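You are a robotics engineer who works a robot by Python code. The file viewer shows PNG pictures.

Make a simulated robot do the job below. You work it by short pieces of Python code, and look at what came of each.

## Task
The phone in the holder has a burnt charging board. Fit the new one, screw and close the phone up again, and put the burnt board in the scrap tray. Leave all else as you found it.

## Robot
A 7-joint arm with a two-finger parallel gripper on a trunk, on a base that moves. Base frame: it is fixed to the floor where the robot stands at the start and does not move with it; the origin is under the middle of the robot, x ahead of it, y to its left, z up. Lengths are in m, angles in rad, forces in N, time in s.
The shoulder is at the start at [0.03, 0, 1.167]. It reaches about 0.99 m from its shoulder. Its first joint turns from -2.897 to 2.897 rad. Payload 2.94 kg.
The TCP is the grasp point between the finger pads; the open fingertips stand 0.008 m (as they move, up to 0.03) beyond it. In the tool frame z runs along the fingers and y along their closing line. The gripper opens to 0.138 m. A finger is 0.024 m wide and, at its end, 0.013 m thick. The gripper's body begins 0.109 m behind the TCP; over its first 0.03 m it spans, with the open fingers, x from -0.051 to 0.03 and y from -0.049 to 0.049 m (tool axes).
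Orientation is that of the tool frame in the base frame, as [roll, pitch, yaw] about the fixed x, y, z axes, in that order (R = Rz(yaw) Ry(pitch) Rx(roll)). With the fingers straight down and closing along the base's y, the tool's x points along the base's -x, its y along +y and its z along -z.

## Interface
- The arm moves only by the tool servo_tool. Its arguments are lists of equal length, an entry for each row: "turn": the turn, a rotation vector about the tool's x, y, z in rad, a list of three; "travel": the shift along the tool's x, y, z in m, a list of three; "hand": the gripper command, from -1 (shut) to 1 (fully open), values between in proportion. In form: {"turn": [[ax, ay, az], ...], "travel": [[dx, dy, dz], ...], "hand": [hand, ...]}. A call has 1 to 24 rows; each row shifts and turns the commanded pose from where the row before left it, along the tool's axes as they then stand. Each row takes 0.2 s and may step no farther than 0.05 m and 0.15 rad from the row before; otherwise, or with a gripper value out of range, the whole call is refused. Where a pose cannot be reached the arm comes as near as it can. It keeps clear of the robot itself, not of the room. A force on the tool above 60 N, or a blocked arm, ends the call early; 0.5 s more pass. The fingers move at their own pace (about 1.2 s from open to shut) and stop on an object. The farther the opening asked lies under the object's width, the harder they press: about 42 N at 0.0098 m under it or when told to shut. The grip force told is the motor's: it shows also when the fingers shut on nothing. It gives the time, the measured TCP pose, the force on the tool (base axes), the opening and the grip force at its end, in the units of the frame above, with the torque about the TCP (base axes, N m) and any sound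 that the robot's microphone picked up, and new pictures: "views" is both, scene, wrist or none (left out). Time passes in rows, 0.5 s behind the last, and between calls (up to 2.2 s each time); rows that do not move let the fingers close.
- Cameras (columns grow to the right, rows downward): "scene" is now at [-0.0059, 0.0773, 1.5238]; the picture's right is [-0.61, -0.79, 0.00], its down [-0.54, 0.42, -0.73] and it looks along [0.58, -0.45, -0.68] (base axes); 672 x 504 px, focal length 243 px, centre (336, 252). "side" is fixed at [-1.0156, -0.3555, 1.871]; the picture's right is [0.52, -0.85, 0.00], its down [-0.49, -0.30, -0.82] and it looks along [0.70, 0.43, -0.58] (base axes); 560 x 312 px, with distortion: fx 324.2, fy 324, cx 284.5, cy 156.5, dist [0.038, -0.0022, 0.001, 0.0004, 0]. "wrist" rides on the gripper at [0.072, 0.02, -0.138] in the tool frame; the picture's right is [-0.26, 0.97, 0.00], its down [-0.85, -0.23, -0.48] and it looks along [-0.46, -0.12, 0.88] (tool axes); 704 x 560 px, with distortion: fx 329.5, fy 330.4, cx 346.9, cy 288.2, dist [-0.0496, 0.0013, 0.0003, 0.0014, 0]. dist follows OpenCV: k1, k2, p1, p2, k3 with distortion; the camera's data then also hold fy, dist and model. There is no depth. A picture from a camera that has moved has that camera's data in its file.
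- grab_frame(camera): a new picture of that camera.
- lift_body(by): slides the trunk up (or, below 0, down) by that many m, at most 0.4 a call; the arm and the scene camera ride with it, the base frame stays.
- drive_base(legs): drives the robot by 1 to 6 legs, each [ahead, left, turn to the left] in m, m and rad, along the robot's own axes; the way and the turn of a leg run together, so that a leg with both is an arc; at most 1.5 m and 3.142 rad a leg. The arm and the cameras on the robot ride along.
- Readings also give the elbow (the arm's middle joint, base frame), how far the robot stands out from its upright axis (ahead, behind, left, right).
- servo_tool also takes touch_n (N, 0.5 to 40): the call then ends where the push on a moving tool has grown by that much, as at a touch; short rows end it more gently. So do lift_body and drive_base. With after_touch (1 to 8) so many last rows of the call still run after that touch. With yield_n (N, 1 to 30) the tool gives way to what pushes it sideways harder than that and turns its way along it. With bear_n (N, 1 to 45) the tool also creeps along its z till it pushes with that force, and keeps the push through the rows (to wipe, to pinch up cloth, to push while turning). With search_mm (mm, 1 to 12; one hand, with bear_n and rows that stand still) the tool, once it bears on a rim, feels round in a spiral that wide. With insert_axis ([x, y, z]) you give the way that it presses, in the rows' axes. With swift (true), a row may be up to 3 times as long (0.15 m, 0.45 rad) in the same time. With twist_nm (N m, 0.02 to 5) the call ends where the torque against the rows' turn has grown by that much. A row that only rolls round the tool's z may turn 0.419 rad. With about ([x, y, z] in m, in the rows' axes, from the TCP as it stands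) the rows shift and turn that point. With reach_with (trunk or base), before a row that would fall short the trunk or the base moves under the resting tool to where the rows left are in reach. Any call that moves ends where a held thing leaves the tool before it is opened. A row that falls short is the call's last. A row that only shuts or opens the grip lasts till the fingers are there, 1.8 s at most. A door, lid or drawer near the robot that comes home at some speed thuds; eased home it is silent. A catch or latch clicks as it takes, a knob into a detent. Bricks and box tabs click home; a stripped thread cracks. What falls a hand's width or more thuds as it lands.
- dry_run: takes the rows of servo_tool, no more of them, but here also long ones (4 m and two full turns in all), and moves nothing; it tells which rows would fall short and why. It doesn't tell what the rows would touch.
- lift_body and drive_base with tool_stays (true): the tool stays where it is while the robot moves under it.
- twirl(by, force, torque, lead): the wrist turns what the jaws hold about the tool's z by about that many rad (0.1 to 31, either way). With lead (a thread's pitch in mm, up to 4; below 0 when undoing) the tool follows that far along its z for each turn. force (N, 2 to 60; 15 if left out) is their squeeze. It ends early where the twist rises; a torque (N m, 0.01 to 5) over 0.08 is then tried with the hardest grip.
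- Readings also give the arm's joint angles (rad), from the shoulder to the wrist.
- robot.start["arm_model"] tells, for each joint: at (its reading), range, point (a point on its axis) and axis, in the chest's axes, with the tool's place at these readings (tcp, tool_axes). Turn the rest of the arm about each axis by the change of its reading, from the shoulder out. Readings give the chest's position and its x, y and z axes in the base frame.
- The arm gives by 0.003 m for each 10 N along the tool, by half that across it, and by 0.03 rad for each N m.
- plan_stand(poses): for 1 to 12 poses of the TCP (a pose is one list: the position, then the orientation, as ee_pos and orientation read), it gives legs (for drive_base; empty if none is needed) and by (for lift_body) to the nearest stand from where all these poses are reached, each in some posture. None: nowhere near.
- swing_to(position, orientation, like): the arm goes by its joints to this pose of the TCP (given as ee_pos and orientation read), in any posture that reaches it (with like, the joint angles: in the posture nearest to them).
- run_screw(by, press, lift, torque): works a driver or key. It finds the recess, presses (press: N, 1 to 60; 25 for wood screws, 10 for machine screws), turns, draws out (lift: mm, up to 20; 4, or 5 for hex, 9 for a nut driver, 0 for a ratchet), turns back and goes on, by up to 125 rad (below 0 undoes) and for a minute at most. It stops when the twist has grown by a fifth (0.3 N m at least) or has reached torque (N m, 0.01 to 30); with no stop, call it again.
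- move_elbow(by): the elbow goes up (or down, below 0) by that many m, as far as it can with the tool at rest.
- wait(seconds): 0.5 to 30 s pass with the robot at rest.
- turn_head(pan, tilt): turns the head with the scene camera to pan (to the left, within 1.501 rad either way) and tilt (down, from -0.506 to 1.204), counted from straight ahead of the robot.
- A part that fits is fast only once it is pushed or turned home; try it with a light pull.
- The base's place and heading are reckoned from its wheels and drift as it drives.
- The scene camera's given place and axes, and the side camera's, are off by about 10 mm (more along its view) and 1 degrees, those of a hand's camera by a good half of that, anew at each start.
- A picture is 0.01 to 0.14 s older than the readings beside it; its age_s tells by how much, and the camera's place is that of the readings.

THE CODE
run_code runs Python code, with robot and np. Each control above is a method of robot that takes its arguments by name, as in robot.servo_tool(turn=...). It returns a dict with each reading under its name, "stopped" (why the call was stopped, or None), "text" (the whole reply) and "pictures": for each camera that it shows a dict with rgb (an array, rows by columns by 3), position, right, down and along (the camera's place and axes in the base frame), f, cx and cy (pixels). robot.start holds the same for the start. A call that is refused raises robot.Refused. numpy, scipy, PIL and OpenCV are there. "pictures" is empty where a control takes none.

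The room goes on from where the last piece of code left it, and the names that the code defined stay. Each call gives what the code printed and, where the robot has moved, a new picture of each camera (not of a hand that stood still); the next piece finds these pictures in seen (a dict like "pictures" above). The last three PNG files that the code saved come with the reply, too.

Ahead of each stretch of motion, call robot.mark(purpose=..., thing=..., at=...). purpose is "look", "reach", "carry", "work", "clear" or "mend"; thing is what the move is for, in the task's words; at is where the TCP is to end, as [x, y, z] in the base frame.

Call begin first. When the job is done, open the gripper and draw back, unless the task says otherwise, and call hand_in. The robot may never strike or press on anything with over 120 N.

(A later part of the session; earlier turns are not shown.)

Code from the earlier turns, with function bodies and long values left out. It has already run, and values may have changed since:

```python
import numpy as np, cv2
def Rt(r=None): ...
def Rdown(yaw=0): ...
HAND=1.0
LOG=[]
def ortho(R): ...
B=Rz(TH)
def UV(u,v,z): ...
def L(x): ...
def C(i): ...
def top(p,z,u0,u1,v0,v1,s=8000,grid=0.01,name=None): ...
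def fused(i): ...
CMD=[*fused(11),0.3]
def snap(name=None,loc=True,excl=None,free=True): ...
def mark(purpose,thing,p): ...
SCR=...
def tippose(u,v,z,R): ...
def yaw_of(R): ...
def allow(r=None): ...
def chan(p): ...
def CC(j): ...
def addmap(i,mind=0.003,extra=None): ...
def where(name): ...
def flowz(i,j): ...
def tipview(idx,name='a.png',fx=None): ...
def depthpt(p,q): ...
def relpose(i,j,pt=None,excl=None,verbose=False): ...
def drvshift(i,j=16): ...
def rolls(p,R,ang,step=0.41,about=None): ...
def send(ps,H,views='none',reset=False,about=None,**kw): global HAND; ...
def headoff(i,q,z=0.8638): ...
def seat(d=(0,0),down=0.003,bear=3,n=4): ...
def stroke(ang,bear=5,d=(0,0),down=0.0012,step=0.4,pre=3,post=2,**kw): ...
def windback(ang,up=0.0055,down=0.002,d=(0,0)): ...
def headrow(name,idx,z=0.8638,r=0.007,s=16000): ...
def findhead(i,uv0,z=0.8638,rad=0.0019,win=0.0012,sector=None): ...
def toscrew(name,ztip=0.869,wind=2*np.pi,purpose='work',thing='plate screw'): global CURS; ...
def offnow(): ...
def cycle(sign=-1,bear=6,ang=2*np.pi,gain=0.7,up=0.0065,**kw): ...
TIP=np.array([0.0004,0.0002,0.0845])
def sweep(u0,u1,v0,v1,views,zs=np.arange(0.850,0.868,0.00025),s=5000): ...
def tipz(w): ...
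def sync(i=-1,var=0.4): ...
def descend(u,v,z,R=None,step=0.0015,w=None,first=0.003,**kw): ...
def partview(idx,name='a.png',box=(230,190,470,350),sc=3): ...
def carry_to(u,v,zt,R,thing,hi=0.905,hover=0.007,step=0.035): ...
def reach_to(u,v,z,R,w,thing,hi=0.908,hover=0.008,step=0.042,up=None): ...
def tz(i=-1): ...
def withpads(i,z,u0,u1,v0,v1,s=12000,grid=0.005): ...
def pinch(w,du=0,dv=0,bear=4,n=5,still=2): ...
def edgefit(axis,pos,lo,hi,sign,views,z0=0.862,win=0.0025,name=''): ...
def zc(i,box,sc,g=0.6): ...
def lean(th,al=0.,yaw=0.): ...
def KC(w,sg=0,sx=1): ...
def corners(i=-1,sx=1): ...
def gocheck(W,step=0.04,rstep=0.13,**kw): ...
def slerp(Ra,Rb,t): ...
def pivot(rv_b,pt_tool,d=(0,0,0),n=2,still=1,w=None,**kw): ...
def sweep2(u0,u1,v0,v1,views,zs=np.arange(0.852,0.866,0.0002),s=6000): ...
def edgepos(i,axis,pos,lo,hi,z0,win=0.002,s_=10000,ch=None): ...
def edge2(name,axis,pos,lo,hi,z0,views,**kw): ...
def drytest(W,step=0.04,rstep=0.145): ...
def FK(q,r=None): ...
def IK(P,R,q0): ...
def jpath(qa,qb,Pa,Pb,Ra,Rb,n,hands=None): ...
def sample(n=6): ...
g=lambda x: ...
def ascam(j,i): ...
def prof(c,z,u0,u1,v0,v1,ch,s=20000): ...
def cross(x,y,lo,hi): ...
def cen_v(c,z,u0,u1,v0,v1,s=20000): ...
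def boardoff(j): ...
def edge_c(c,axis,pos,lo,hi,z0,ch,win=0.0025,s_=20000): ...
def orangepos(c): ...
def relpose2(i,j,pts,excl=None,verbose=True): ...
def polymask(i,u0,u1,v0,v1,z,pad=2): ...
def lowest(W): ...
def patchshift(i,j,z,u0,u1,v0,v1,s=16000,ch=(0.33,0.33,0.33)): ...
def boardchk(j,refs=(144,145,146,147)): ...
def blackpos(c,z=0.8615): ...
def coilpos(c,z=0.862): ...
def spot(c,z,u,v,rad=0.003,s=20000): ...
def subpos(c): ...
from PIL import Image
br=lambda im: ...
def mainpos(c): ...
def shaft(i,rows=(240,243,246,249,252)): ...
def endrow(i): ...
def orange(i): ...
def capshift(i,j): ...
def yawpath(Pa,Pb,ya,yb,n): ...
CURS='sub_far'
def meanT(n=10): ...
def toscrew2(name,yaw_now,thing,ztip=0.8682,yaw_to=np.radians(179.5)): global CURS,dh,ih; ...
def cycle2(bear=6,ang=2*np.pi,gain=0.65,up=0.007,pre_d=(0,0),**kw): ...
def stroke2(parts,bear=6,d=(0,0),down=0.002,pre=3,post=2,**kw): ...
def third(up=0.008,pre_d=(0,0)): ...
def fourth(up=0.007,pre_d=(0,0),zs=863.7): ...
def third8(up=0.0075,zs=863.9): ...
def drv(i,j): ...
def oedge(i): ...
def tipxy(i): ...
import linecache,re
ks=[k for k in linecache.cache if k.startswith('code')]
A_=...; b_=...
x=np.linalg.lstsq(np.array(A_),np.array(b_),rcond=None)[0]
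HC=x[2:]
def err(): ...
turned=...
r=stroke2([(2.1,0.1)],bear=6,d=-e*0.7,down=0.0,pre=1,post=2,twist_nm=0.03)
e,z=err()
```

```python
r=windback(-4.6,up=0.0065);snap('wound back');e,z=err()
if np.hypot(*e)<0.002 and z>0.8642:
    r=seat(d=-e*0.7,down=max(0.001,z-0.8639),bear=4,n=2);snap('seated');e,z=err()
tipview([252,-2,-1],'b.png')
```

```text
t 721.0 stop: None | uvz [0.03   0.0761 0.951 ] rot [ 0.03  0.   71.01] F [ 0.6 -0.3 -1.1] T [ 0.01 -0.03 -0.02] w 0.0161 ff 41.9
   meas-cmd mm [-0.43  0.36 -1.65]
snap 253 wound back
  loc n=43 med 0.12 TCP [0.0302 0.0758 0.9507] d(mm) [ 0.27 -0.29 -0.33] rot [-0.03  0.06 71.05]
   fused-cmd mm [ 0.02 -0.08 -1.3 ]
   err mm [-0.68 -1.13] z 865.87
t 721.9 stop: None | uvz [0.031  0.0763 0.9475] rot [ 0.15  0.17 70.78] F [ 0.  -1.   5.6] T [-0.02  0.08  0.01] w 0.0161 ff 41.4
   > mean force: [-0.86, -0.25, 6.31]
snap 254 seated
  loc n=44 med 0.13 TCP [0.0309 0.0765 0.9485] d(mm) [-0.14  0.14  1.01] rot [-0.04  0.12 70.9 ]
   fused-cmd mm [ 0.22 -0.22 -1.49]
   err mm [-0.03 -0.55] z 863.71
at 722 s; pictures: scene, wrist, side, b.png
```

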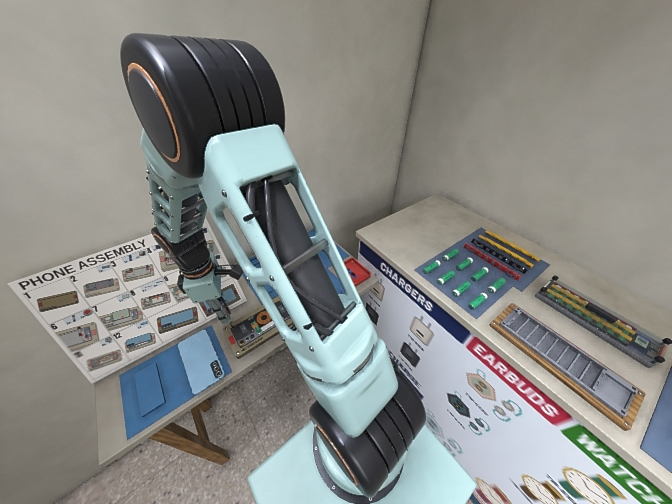

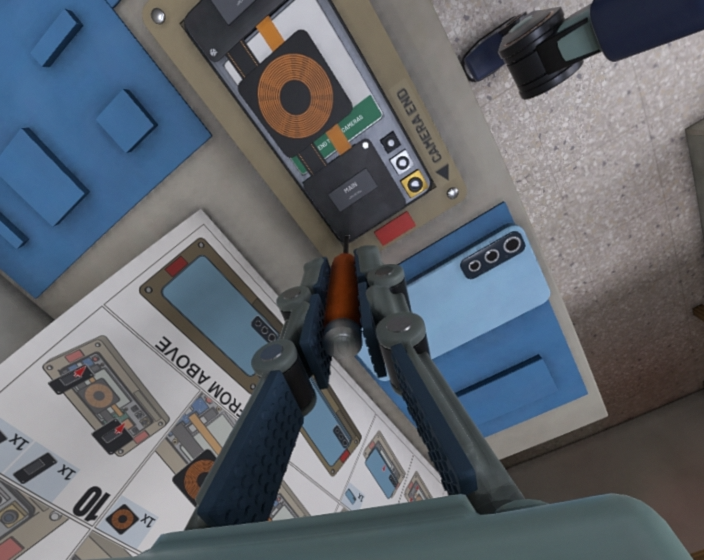

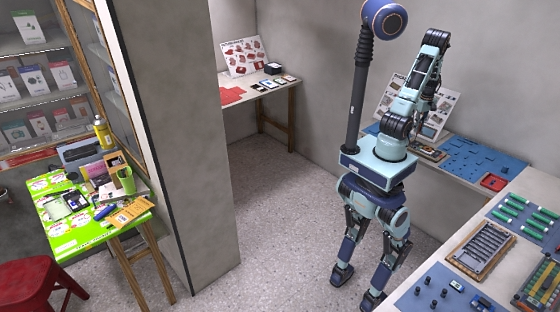

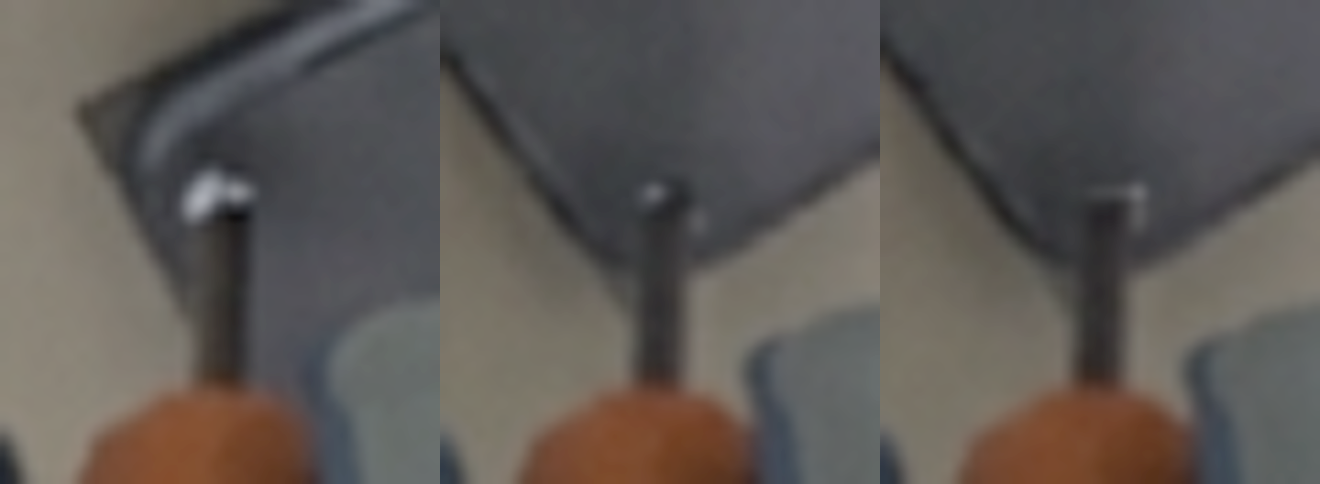

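```python
idx=[len(LOG)-1]
for k in range(4):
    r=stroke2([(0.5,0.1)],bear=6,d=-e*0.6,down=0.0,pre=1,post=1,twist_nm=0.03);snap('seg');e,z=err();idx.append(len(LOG)-1)
    if r['stopped'] or z<0.8632: break
tipview(idx,'b.png')
```

```text
t 724.5 stop: None | uvz [0.0303 0.0786 0.9491] rot [-0.26  0.   42.71] F [ 0.1 -0.8  4.2] T [-0.08  0.04 -0.01] w 0.0161 ff 41.7
snap 255 seg
  loc n=54 med 0.16 TCP [0.0312 0.0774 0.9486] d(mm) [ 0.87 -1.18 -0.54] rot [-0.31 -0.05 42.72]
   fused-cmd mm [ 0.47  0.6  -1.43]
   err mm [0.61 0.5 ] z 863.76
t 727.0 stop: None | uvz [0.031  0.0767 0.9483] rot [-0.03 -0.06 13.82] F [-0.4  0.3  6.2] T [-0.03  0.04  0.  ] w 0.0161 ff 41.8
snap 256 seg
  loc n=65 med 0.27 TCP [0.0312 0.0769 0.9486] d(mm) [0.15 0.18 0.28] rot [-0.19  0.21 14.04]
   fused-cmd mm [ 0.84  0.54 -1.41]
   err mm [0.01 0.08] z 863.78
t 728.6 stop: None | uvz [0.0312 0.0768 0.9482] rot [  0.02   0.17 -14.6 ] F [-0.4 -0.7  7.8] T [-0.03  0.06  0.01] w 0.0161 ff 42.0
snap 257 seg
  loc n=58 med 0.22 TCP [0.0309 0.077  0.9486] d(mm) [-0.31  0.17  0.43] rot [ -0.1    0.01 -14.28]
   fused-cmd mm [ 0.7   0.76 -1.36]
   err mm [0.06 0.45] z 863.83
t 730.5 stop: None | uvz [0.0308 0.0776 0.9492] rot [ -0.15  -0.29 -43.59] F [-0.  -0.2  4.5] T [0.05 0.05 0.02] w 0.0161 ff 41.7
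snap 258 seg
  loc n=49 med 0.19 TCP [0.0304 0.0768 0.9487] d(mm) [-0.35 -0.77 -0.52] rot [ -0.    -0.32 -43.57]
   fused-cmd mm [ 0.41  0.94 -1.32]
   err mm [0.12 0.18] z 863.88
at 731 s; pictures: scene, wrist, side, b.png
```

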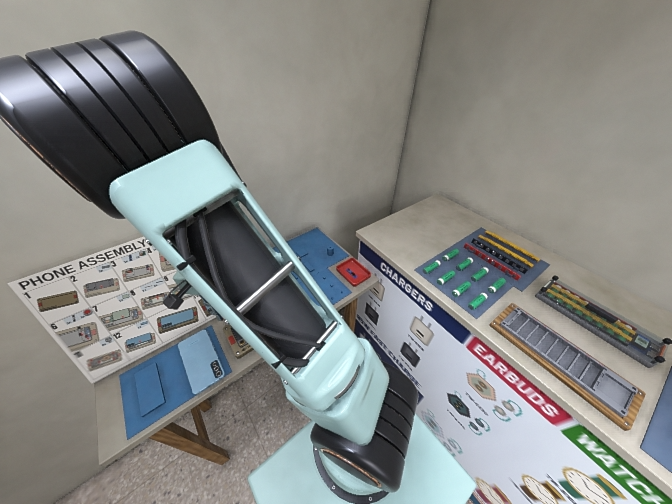

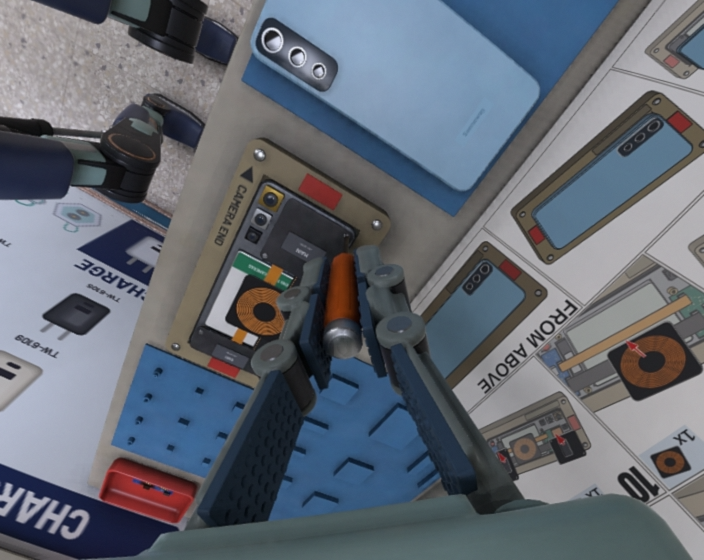

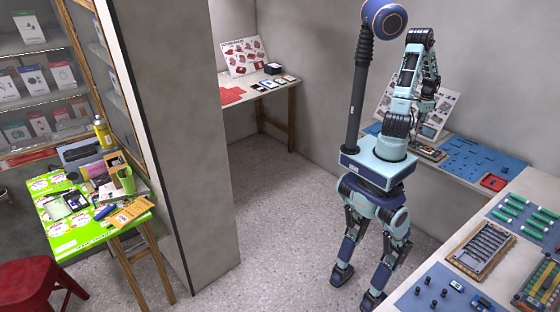

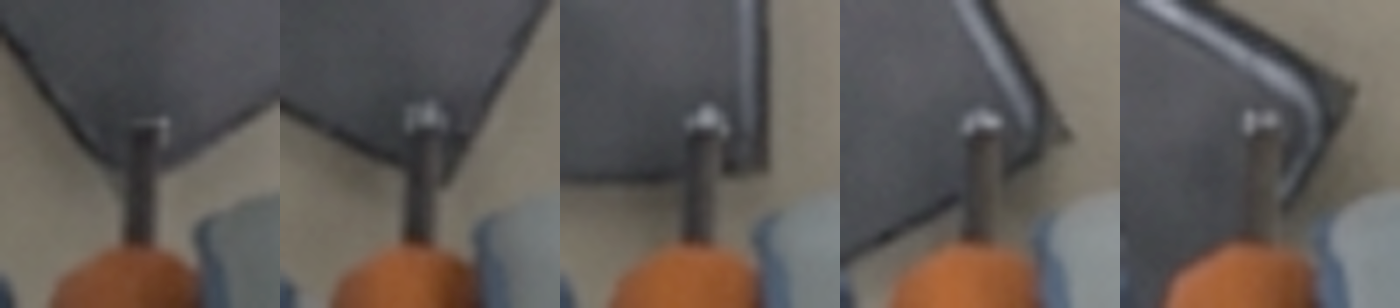

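```python
r=stroke2([(1.9,0.1)],bear=9.5,d=-e*0.5,down=0.0008,pre=3,post=1,twist_nm=0.03);snap('tight');e,z=err();print(r['text'][:40])
print(round(orange(-1),2),round(oedge(-1),2))
```

```text
t 732.4 stop: stopped in row 6: the torque grew by the amount asked; the commanded pose is now the measured one | uvz [0.0305 0.0779 0.9493] rot [  0.09  -0.29 -56.08] F [-0.9 -0.6  0.4] T [ 0.    0.02 -0.01] w 0.0161 ff 41.8
snap 259 tight
  loc n=49 med 0.14 TCP [0.0302 0.0771 0.9487] d(mm) [-0.37 -0.81 -0.57] rot [  0.04  -0.31 -56.06]
   fused-cmd mm [ 0.58  0.89 -0.47]
   err mm [-0.08  0.47] z 863.93
clock: 732.4
ee_pos: [0.7117, -0.1735, 0
252.9 317.57
at 733 s; pictures: scene, wrist, side
```

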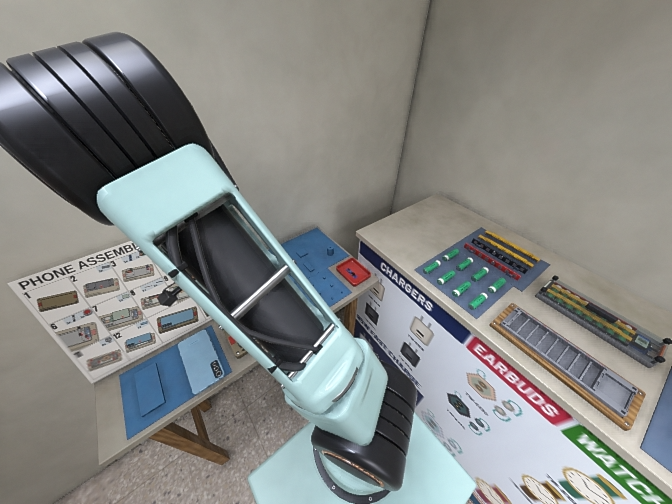

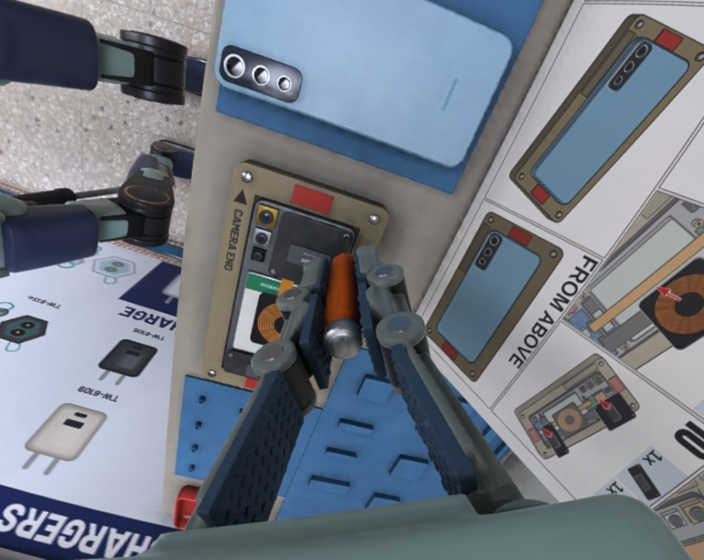

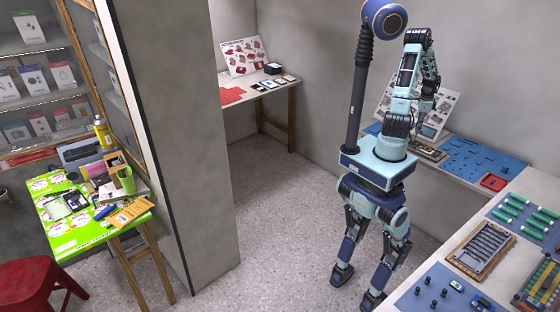

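```python
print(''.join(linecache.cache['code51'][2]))
a=LOG[242]['rgb'][340:480,500:704];b=LOG[254]['rgb'][320:480,20:200]
A_=cv2.resize(cv2.rotate(a,cv2.ROTATE_180),None,fx=5,fy=5,interpolation=cv2.INTER_CUBIC)
Image.fromarray(A_).save('a.png')
print([(i,LOG[i]['name']) for i in range(0,12)])
```

```text
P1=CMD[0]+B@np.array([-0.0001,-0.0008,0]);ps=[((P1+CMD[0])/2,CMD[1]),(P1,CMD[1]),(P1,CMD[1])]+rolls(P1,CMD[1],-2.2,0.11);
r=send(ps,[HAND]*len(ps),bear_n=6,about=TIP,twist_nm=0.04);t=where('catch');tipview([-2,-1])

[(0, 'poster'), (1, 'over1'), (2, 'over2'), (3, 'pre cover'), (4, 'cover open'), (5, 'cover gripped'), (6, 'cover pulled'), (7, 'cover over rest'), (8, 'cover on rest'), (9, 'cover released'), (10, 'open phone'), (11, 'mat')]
at 733 s; pictures: a.png
```

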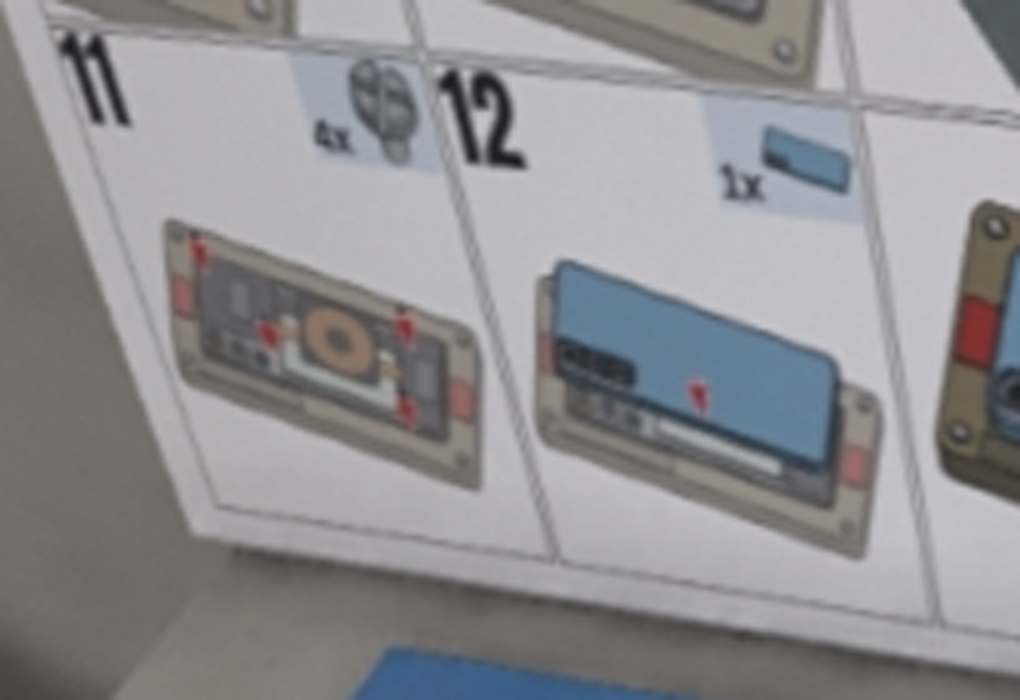

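```python
def heads(idx,fx=14):
    ims=[]
    for i in idx:
        a=LOG[i]['rgb'][227:243,339:353].astype('f4').mean(2);a=cv2.resize(a,None,fx=fx,fy=fx,interpolation=cv2.INTER_LANCZOS4)
        a=np.clip((a-a.min())/(a.max()-a.min())*255,0,255).astype('u1');a=np.ascontiguousarray(np.dstack([a]*3));cv2.putText(a,str(i),(3,15),0,0.55,(255,255,0),1);ims.append(a)
    return np.hstack(ims)
Image.fromarray(np.vstack([heads([37,41,43,45,38,39,40]),heads([49,52,54,56,50,51,53]),heads([58,61,63,65,59,60,62]),heads([17,18,21,22,23,24,25])])).save('a.png')
Image.fromarray(np.vstack([heads([194,197,199,201,195,196,198]),heads([208,211,213,215,209,210,214]),heads([218,221,223,227,219,220,222]),heads([231,234,236,239,232,233,240])])).save('b.png')
```

```text
at 733 s; pictures: a.png, b.png
```

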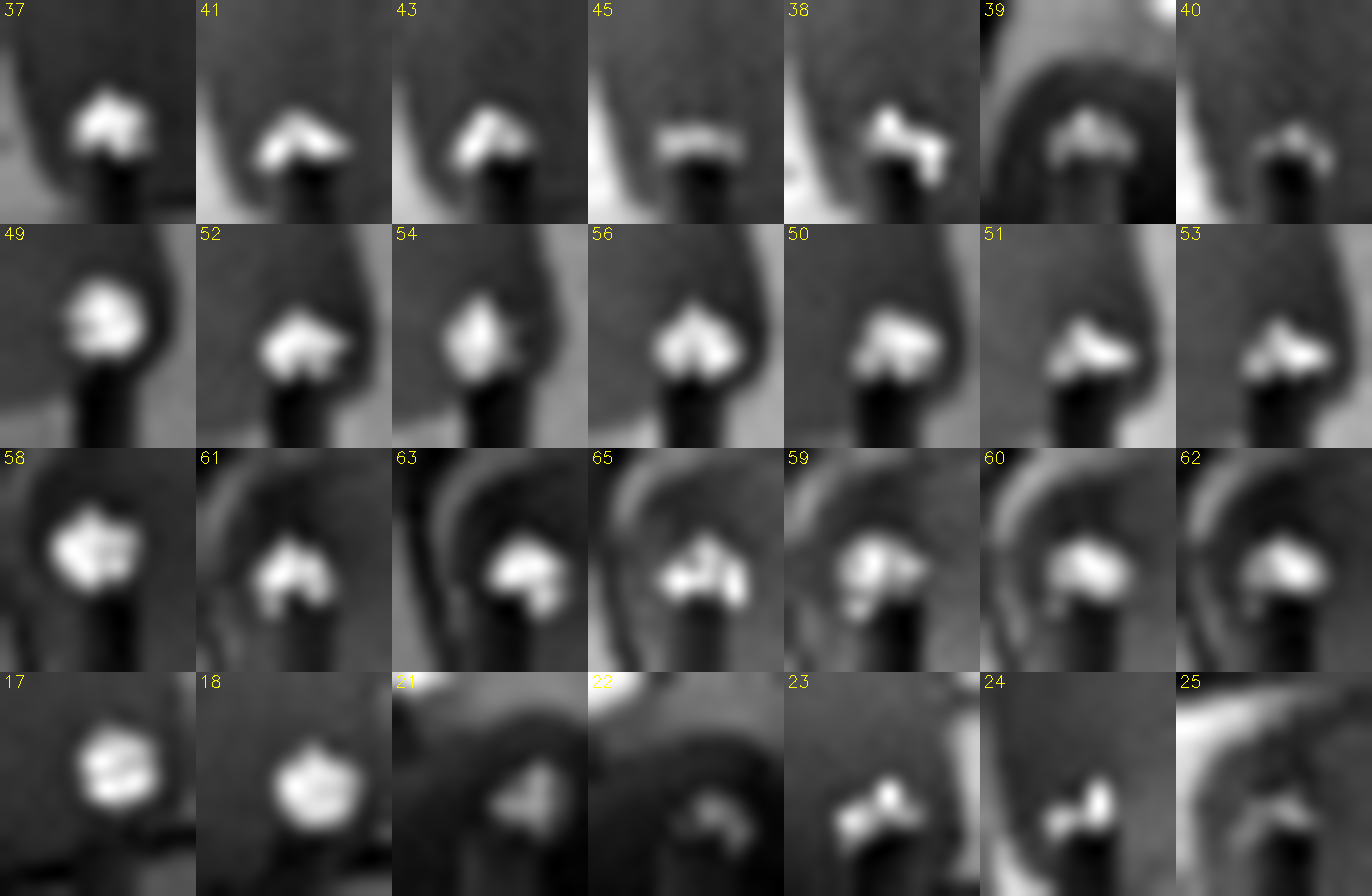

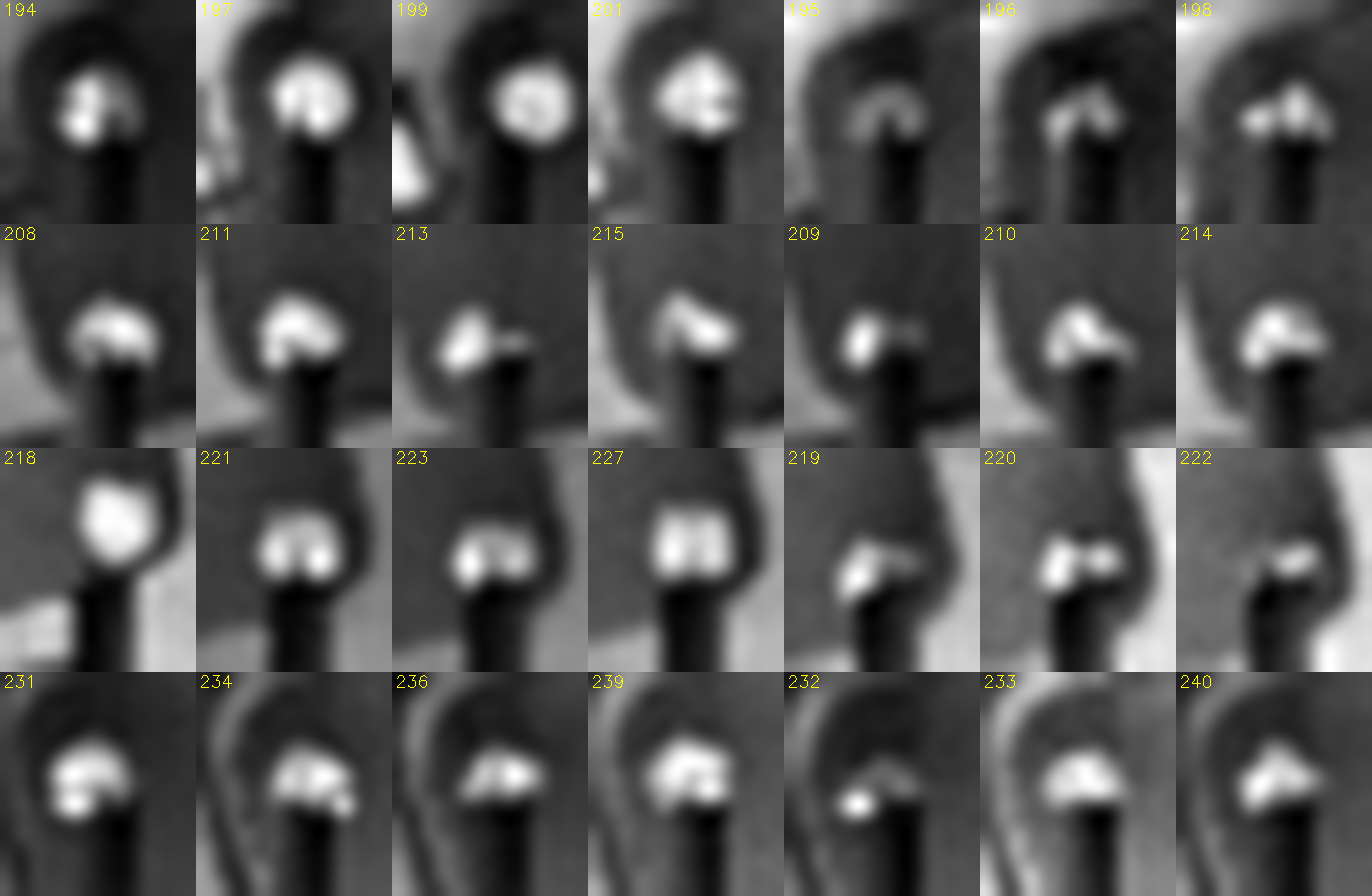

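```python
Pf,Rf=fused(-1);CMD[0]=Pf.copy();CMD[1]=ortho(Rf+Rt());CMD[2]=0.4
y0=np.degrees(yaw_of(Rf));y0r=np.degrees(yaw_of(Rt()))
r=stroke2([(0.76,0.04)],bear=16,d=-e*0.4,down=0.002,pre=4,post=1,twist_nm=0.05);snap('tight');e,z=err();print(r['text'][:40])
print('turned deg',y0-np.degrees(yaw_of(fused(-1)[1])),y0r-np.degrees(yaw_of(Rt())))
print(round(orange(-1),2),round(oedge(-1),2))
```

```text
t 734.3 stop: stopped in row 7: the torque grew by the amount asked; the commanded pose is now the measured one | uvz [0.0321 0.0767 0.9487] rot [  0.15   0.34 -58.37] F [0.2 0.2 3.3] T [0.01 0.   0.  ] w 0.0161 ff 41.8
snap 260 tight
  loc n=47 med 0.16 TCP [0.0325 0.0762 0.9486] d(mm) [ 0.47 -0.49 -0.11] rot [  0.01   0.22 -58.34]
   fused-cmd mm [ 2.36 -0.89 -0.05]
   err mm [1.83 0.2 ] z 863.79
clock: 734.3
ee_pos: [0.7128, -0.1751, 0
turned deg 2.2855559689356326 2.291831180523296
252.81 317.68
at 734 s; pictures: scene, wrist, side
```

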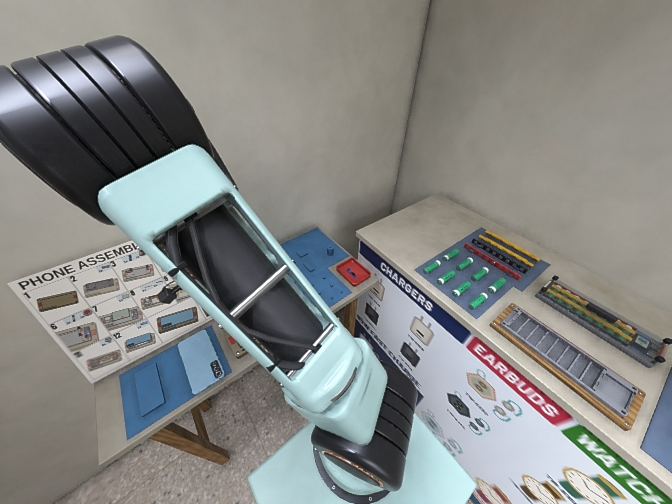

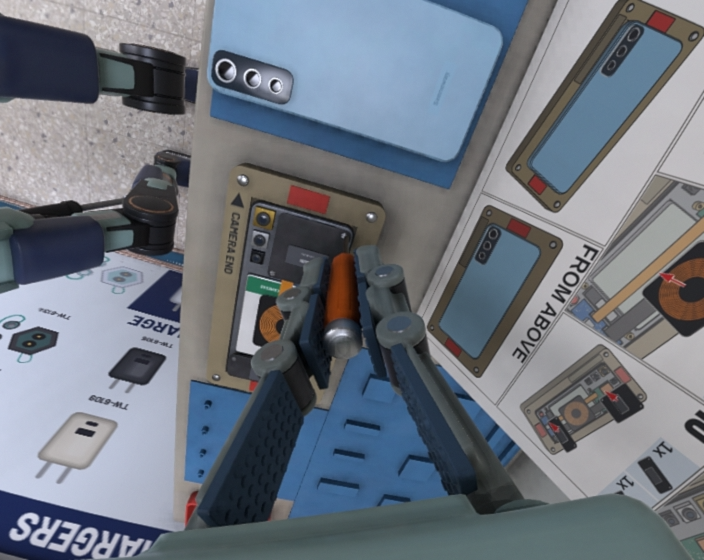

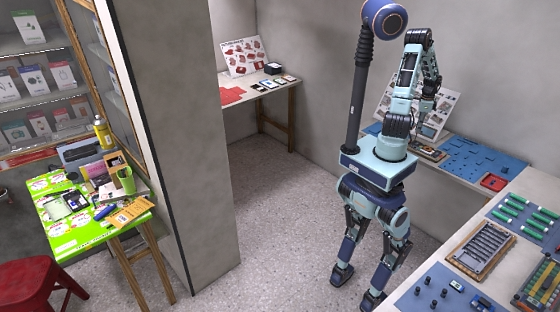

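```python
def snug(name,thing,dyaw=0.35):
    global CURS,HC
    Pf,Rf=fused(-1);CMD[0]=Pf.copy();CMD[1]=ortho(Rf+Rt());CMD[2]=0.4;CURS=name;HC=SCR[name]+np.array([-0.0004,0])
    R0=CMD[1];y=yaw_of(R0);X0=CMD[0]+R0@TIP;X1=X0+[0,0,0.008];X2=UV(*HC,0.871);R1=Rdown(y+dyaw)
    mark('work',thing,tippose(*HC,0.8638,R1))
    n=max(3,int(np.ceil(np.linalg.norm(X2-X1)/0.035)));ps=[(X1-R0@TIP,R0)]
    for k in range(n):
        R=Rdown(y+dyaw*(k+1)/n);ps.append((X1+(X2-X1)*(k+1)/n-R@TIP,R))
    Pq=ps[-1][0];ps+=[(Pq-[0,0,0.0025],R1),(Pq-[0,0,0.004],R1),(Pq-[0,0,0.004],R1)]
    r=send(ps,[HAND]*len(ps));snap('over '+name);e,z=err()
    if r['stopped'] or np.hypot(*e)>0.0022 or z<0.8645: return
    r=seat(d=-e*0.85,down=z-0.8640,bear=6,n=2);snap('seated');e,z=err()
    if np.hypot(*e)>0.0009: return
    return finish(e)
def finish(e):
    y0=np.degrees(yaw_of(fused(-1)[1]))
    r=stroke2([(0.76,0.04)],bear=16,d=-e*0.5+np.array([-0.0005,0]),down=0.0015,pre=3,post=1,twist_nm=0.05);snap('tight');e,z=err()
    print('turned deg',y0-np.degrees(yaw_of(fused(-1)[1])),round(orange(-1),2),round(oedge(-1),2));return r
r=snug('main_near','MAIN plate screw (near)')
tipview([-3,-2,-1],'b.png')
```

```text
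t 736.0 stop: None | uvz [-0.0127  0.0331  0.9526] rot [ -0.26  -0.11 -37.97] F [ 0.1 -0.9 -0.4] T [-0.01  0.01  0.  ] w 0.0161 ff 42.0
   meas-cmd mm [ 0.62 -0.12  0.8 ]
snap 261 over main_near
  loc n=57 med 0.14 TCP [-0.0133  0.034   0.9524] d(mm) [-0.57  0.9  -0.22] rot [ -0.35  -0.14 -38.27]
   fused-cmd mm [-0.16  0.82  0.32]
   err mm [-0.11  0.24] z 867.58
t 737.0 stop: None | uvz [-0.0151  0.034   0.949 ] rot [ -0.26  -0.11 -38.09] F [-0.4 -0.5  8.3] T [-0.02  0.08 -0.04] w 0.0161 ff 41.6
   > mean force: [-0.79, 0.15, 9.3]
snap 262 seated
  loc n=56 med 0.15 TCP [-0.0133  0.0342  0.9484] d(mm) [ 1.77  0.27 -0.61] rot [ -0.33  -0.21 -38.07]
   fused-cmd mm [-0.27  1.24 -0.1 ]
   err mm [-0.02  0.42] z 863.58
t 738.5 stop: stopped in row 6: the torque grew by the amount asked; the commanded pose is now the measured one | uvz [-0.0155  0.0334  0.949 ] rot [  0.09   0.   -39.64] F [-0.8 -0.6  0.5] T [ 0.02 -0.02  0.  ] w 0.0161 ff 41.3
snap 263 tight
  loc n=56 med 0.17 TCP [-0.0134  0.0338  0.9486] d(mm) [ 2.03  0.31 -0.43] rot [  0.1   -0.13 -39.7 ]
   fused-cmd mm [-0.31  0.78  0.27]
   err mm [0.18 0.51] z 863.77
turned deg 1.6312870825068515 252.73 317.72
at 739 s; pictures: scene, wrist, side, b.png
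```

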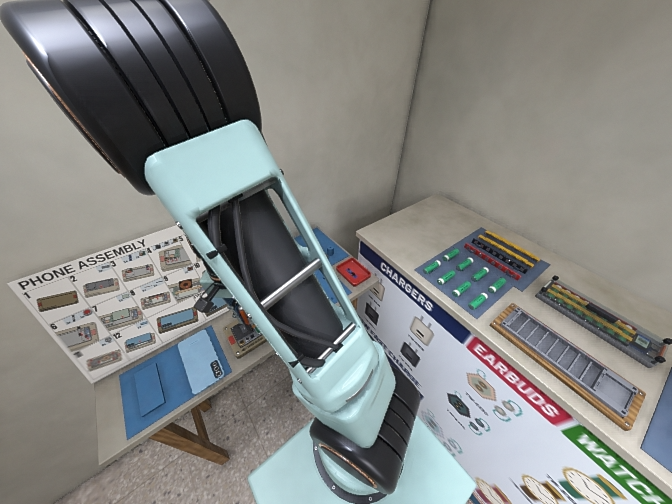

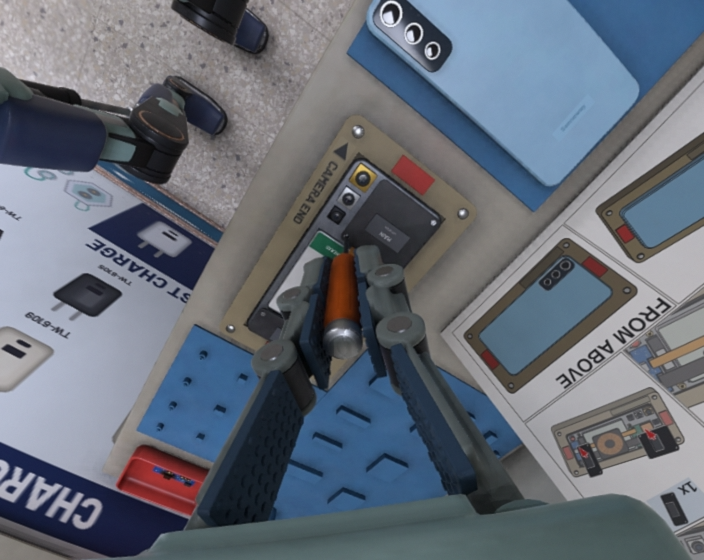

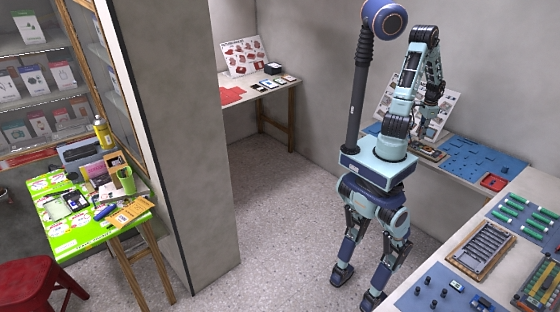

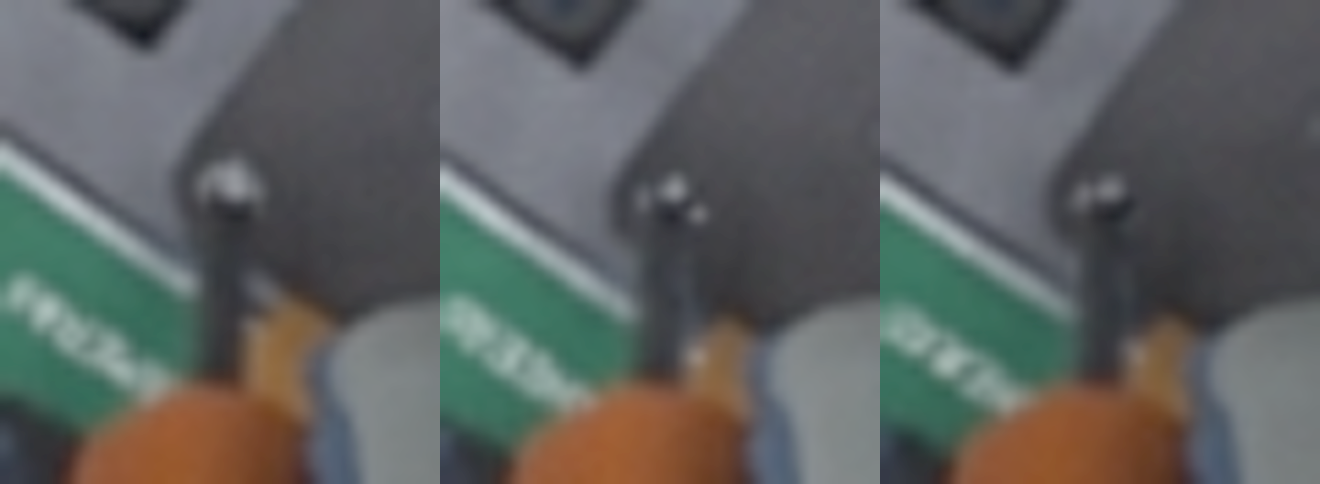

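```python
r=snug('sub_near','SUB plate screw (near)',0.3)
tipview([-3,-2,-1],'b.png')
```

```text
t 740.1 stop: None | uvz [-0.0315 -0.0585  0.9501] rot [  0.03   0.11 -22.68] F [ 0.3 -0.  -0.3] T [-0.01 -0.   -0.02] w 0.0161 ff 41.9
   meas-cmd mm [ 0.09 -0.23 -1.7 ]
snap 264 over sub_near
  loc n=47 med 0.13 TCP [-0.0309 -0.0585  0.951 ] d(mm) [ 0.59 -0.06  0.86] rot [ -0.1    0.12 -22.75]
   fused-cmd mm [ 0.65 -0.21 -0.25]
   err mm [ 0.47 -0.36] z 866.16
t 741.1 stop: None | uvz [-0.0309 -0.0592  0.9481] rot [  0.03   0.11 -22.79] F [ 0.1 -1.4  5.5] T [-0.02  0.    0.02] w 0.0161 ff 41.6
   > mean force: [0.0, -0.75, 7.86]
snap 265 seated
  loc n=45 med 0.14 TCP [-0.0309 -0.0583  0.9488] d(mm) [0.07 0.92 0.74] rot [ -0.11   0.07 -22.78]
   fused-cmd mm [ 1.08 -0.31 -0.21]
   err mm [ 0.55 -0.2 ] z 864.04
t 742.6 stop: stopped in row 6: the torque grew by the amount asked; the commanded pose is now the measured one | uvz [-0.0308 -0.0594  0.9481] rot [  0.09  -0.34 -23.94] F [ 0.5 -0.3  3. ] T [-0.05 -0.07  0.01] w 0.0161 ff 41.7
snap 266 tight
  loc n=47 med 0.14 TCP [-0.0305 -0.0585  0.9488] d(mm) [0.32 0.88 0.72] rot [ -0.16  -0.31 -24.02]
   fused-cmd mm [ 1.59 -0.52 -0.03]
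   err mm [ 1.45 -0.69] z 864.02
turned deg 1.2429760221037789 253.09 317.52
at 743 s; pictures: scene, wrist, side, b.png
```

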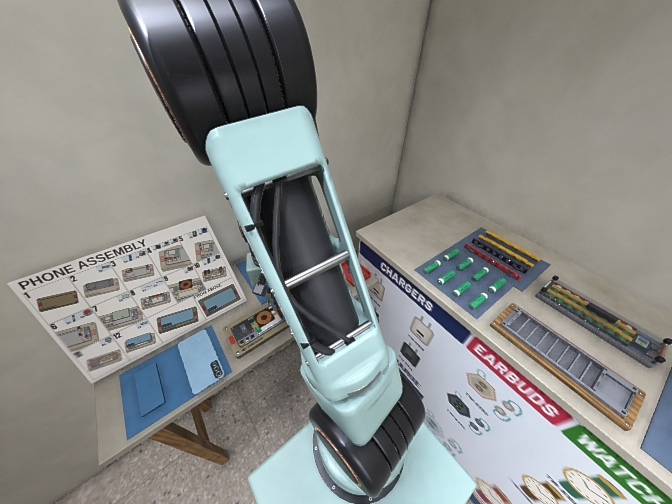

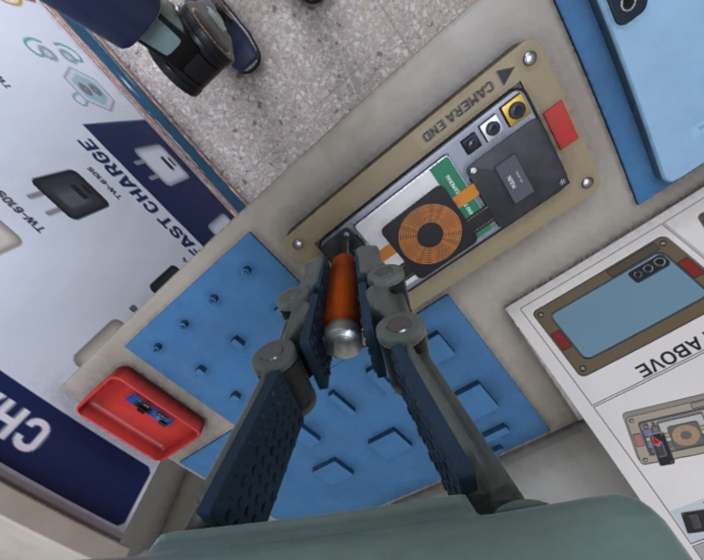

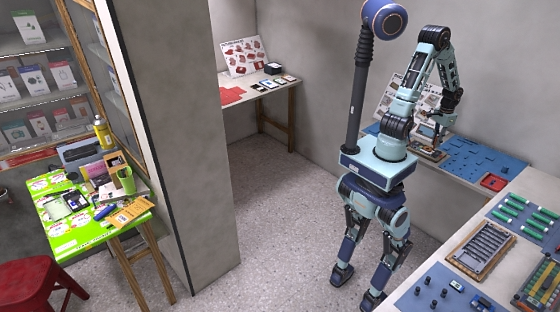

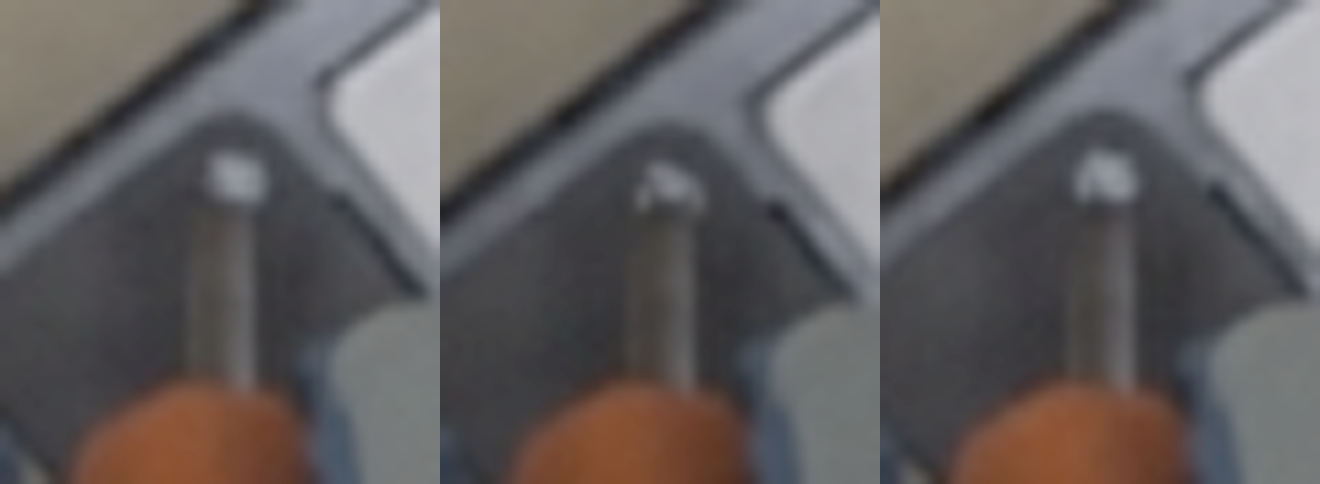

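```python
r=snug('sub_far','SUB plate screw (far)',0.4)
tipview([-3,-2,-1],'b.png')
```

```text
t 744.2 stop: None | uvz [ 0.0281 -0.058   0.9501] rot [-0.03 -0.11 -1.36] F [-0.2  0.2 -0.1] T [0.02 0.01 0.01] w 0.0161 ff 42.1
   meas-cmd mm [-2.14  0.34 -1.7 ]
snap 267 over sub_far
  loc n=74 med 0.15 TCP [ 0.0298 -0.0573  0.9509] d(mm) [1.75 0.74 0.81] rot [-0.19 -0.06 -1.32]
   fused-cmd mm [ 0.31  0.96 -0.33]
   err mm [-0.3  0.8] z 866.11
t 745.2 stop: None | uvz [ 0.0294 -0.0578  0.9479] rot [-0.03  0.   -1.48] F [-0.5 -0.1  6.6] T [-0.04  0.1  -0.01] w 0.0161 ff 41.7
   > mean force: [-0.85, 0.55, 8.41]
snap 268 seated
  loc n=76 med 0.19 TCP [ 0.0301 -0.0584  0.9489] d(mm) [ 0.66 -0.61  0.96] rot [-0.13 -0.03 -1.4 ]
   fused-cmd mm [ 0.27  0.49 -0.27]
   err mm [-0.14 -0.28] z 864.06
t 746.7 stop: stopped in row 6: the torque grew by the amount asked; the commanded pose is now the measured one | uvz [ 0.0318 -0.0593  0.9493] rot [ 0.15 -0.17 -2.85] F [ 0.9 -0.7  2. ] T [-0.05 -0.14  0.04] w 0.0161 ff 41.8
snap 269 tight
  loc n=75 med 0.17 TCP [ 0.0316 -0.0593  0.949 ] d(mm) [-0.26 -0.01 -0.34] rot [-0.02  0.01 -2.63]
   fused-cmd mm [ 1.77 -0.37 -0.18]
   err mm [ 1.31 -0.95] z 864.16
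turned deg 1.2328340580267176 252.52 317.62
at 747 s; pictures: scene, wrist, side, b.png
```

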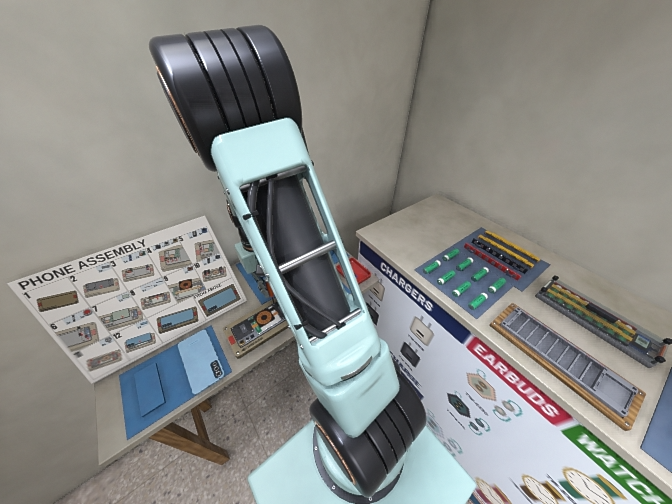

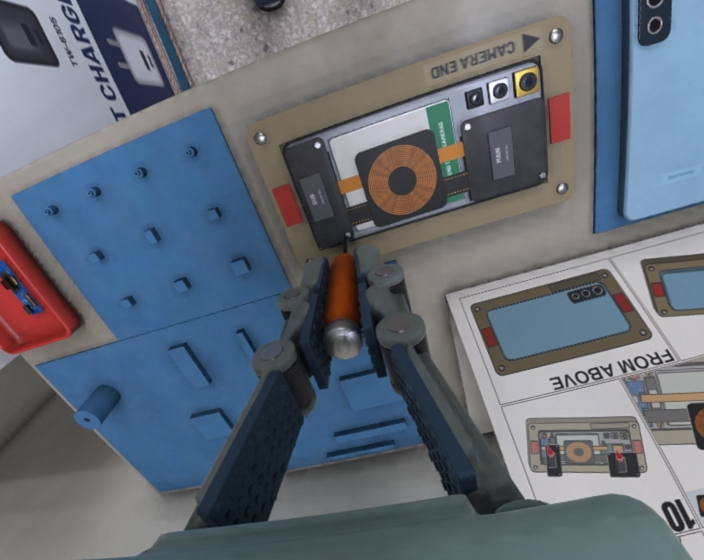

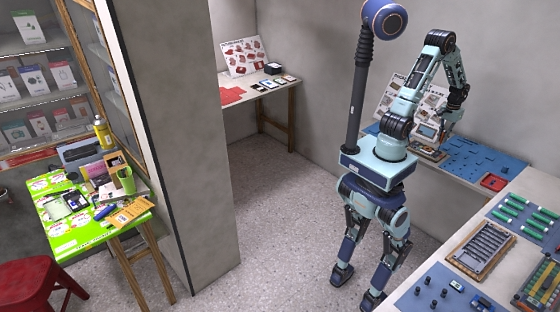

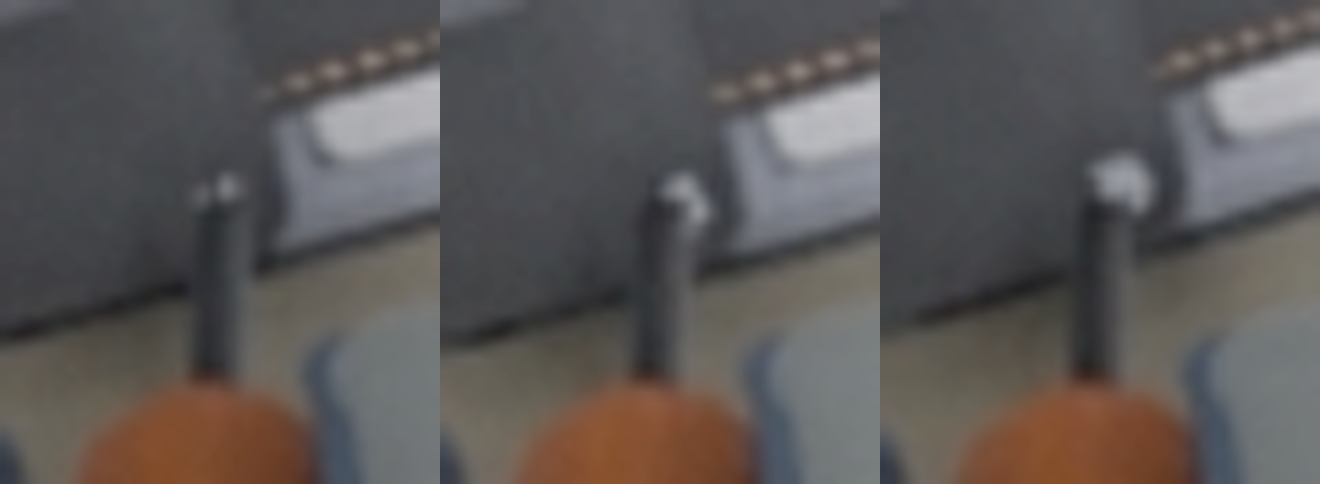

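```python
snap('inside done')
A_=top(C(18),0.862,-0.045,0.045,-0.09,0.09,7500,0);B_=top(C(-1),0.862,-0.045,0.045,-0.09,0.09,7500,0)
Image.fromarray((255*(np.vstack([A_,B_])/255.)**0.7).astype('u1')).save('a.png')
for n,(u,v) in SCR.items():
    if n!='sub_far': print(n,[patchshift(i,-1,0.8638,u-0.003,u+0.003,v-0.003,v+0.003) for i in (17,18,23)])
for n,b in dict(mainboss=(-0.006,0.028,0.042,0.06),subboss=(-0.017,0.012,-0.078,-0.061),coil=(-0.012,0.022,-0.03,0.005),cam=(-0.036,-0.02,0.04,0.078)).items(): print(n,patchshift(18,-1,0.863,*b))
```

```text
snap 270 inside done
  loc n=75 med 0.18 TCP [ 0.0316 -0.0593  0.949 ] d(mm) [-0.27 -0.01 -0.34] rot [-0.02  0.01 -2.63]
   fused-cmd mm [ 1.77 -0.37 -0.17]
sub_near [(np.float64(0.02), np.float64(0.11), 0.99), (np.float64(0.05), np.float64(0.15), 0.99), (np.float64(0.06), np.float64(0.13), 0.99)]
main_near [(np.float64(0.02), np.float64(0.04), 0.98), (np.float64(-0.04), np.float64(0.1), 0.98), (np.float64(-0.01), np.float64(0.07), 0.98)]
main_far [(np.float64(-0.06), np.float64(-0.05), 0.97), (np.float64(-0.08), np.float64(0.03), 0.97), (np.float64(0.02), np.float64(0.02), 0.95)]
mainboss (np.float64(-0.04), np.float64(-0.0), 0.99)
subboss (np.float64(-0.03), np.float64(-0.01), 0.99)
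coil (np.float64(-0.05), np.float64(0.04), 0.98)
cam (np.float64(0.05), np.float64(0.03), 0.99)
at 747 s; pictures: a.png
```

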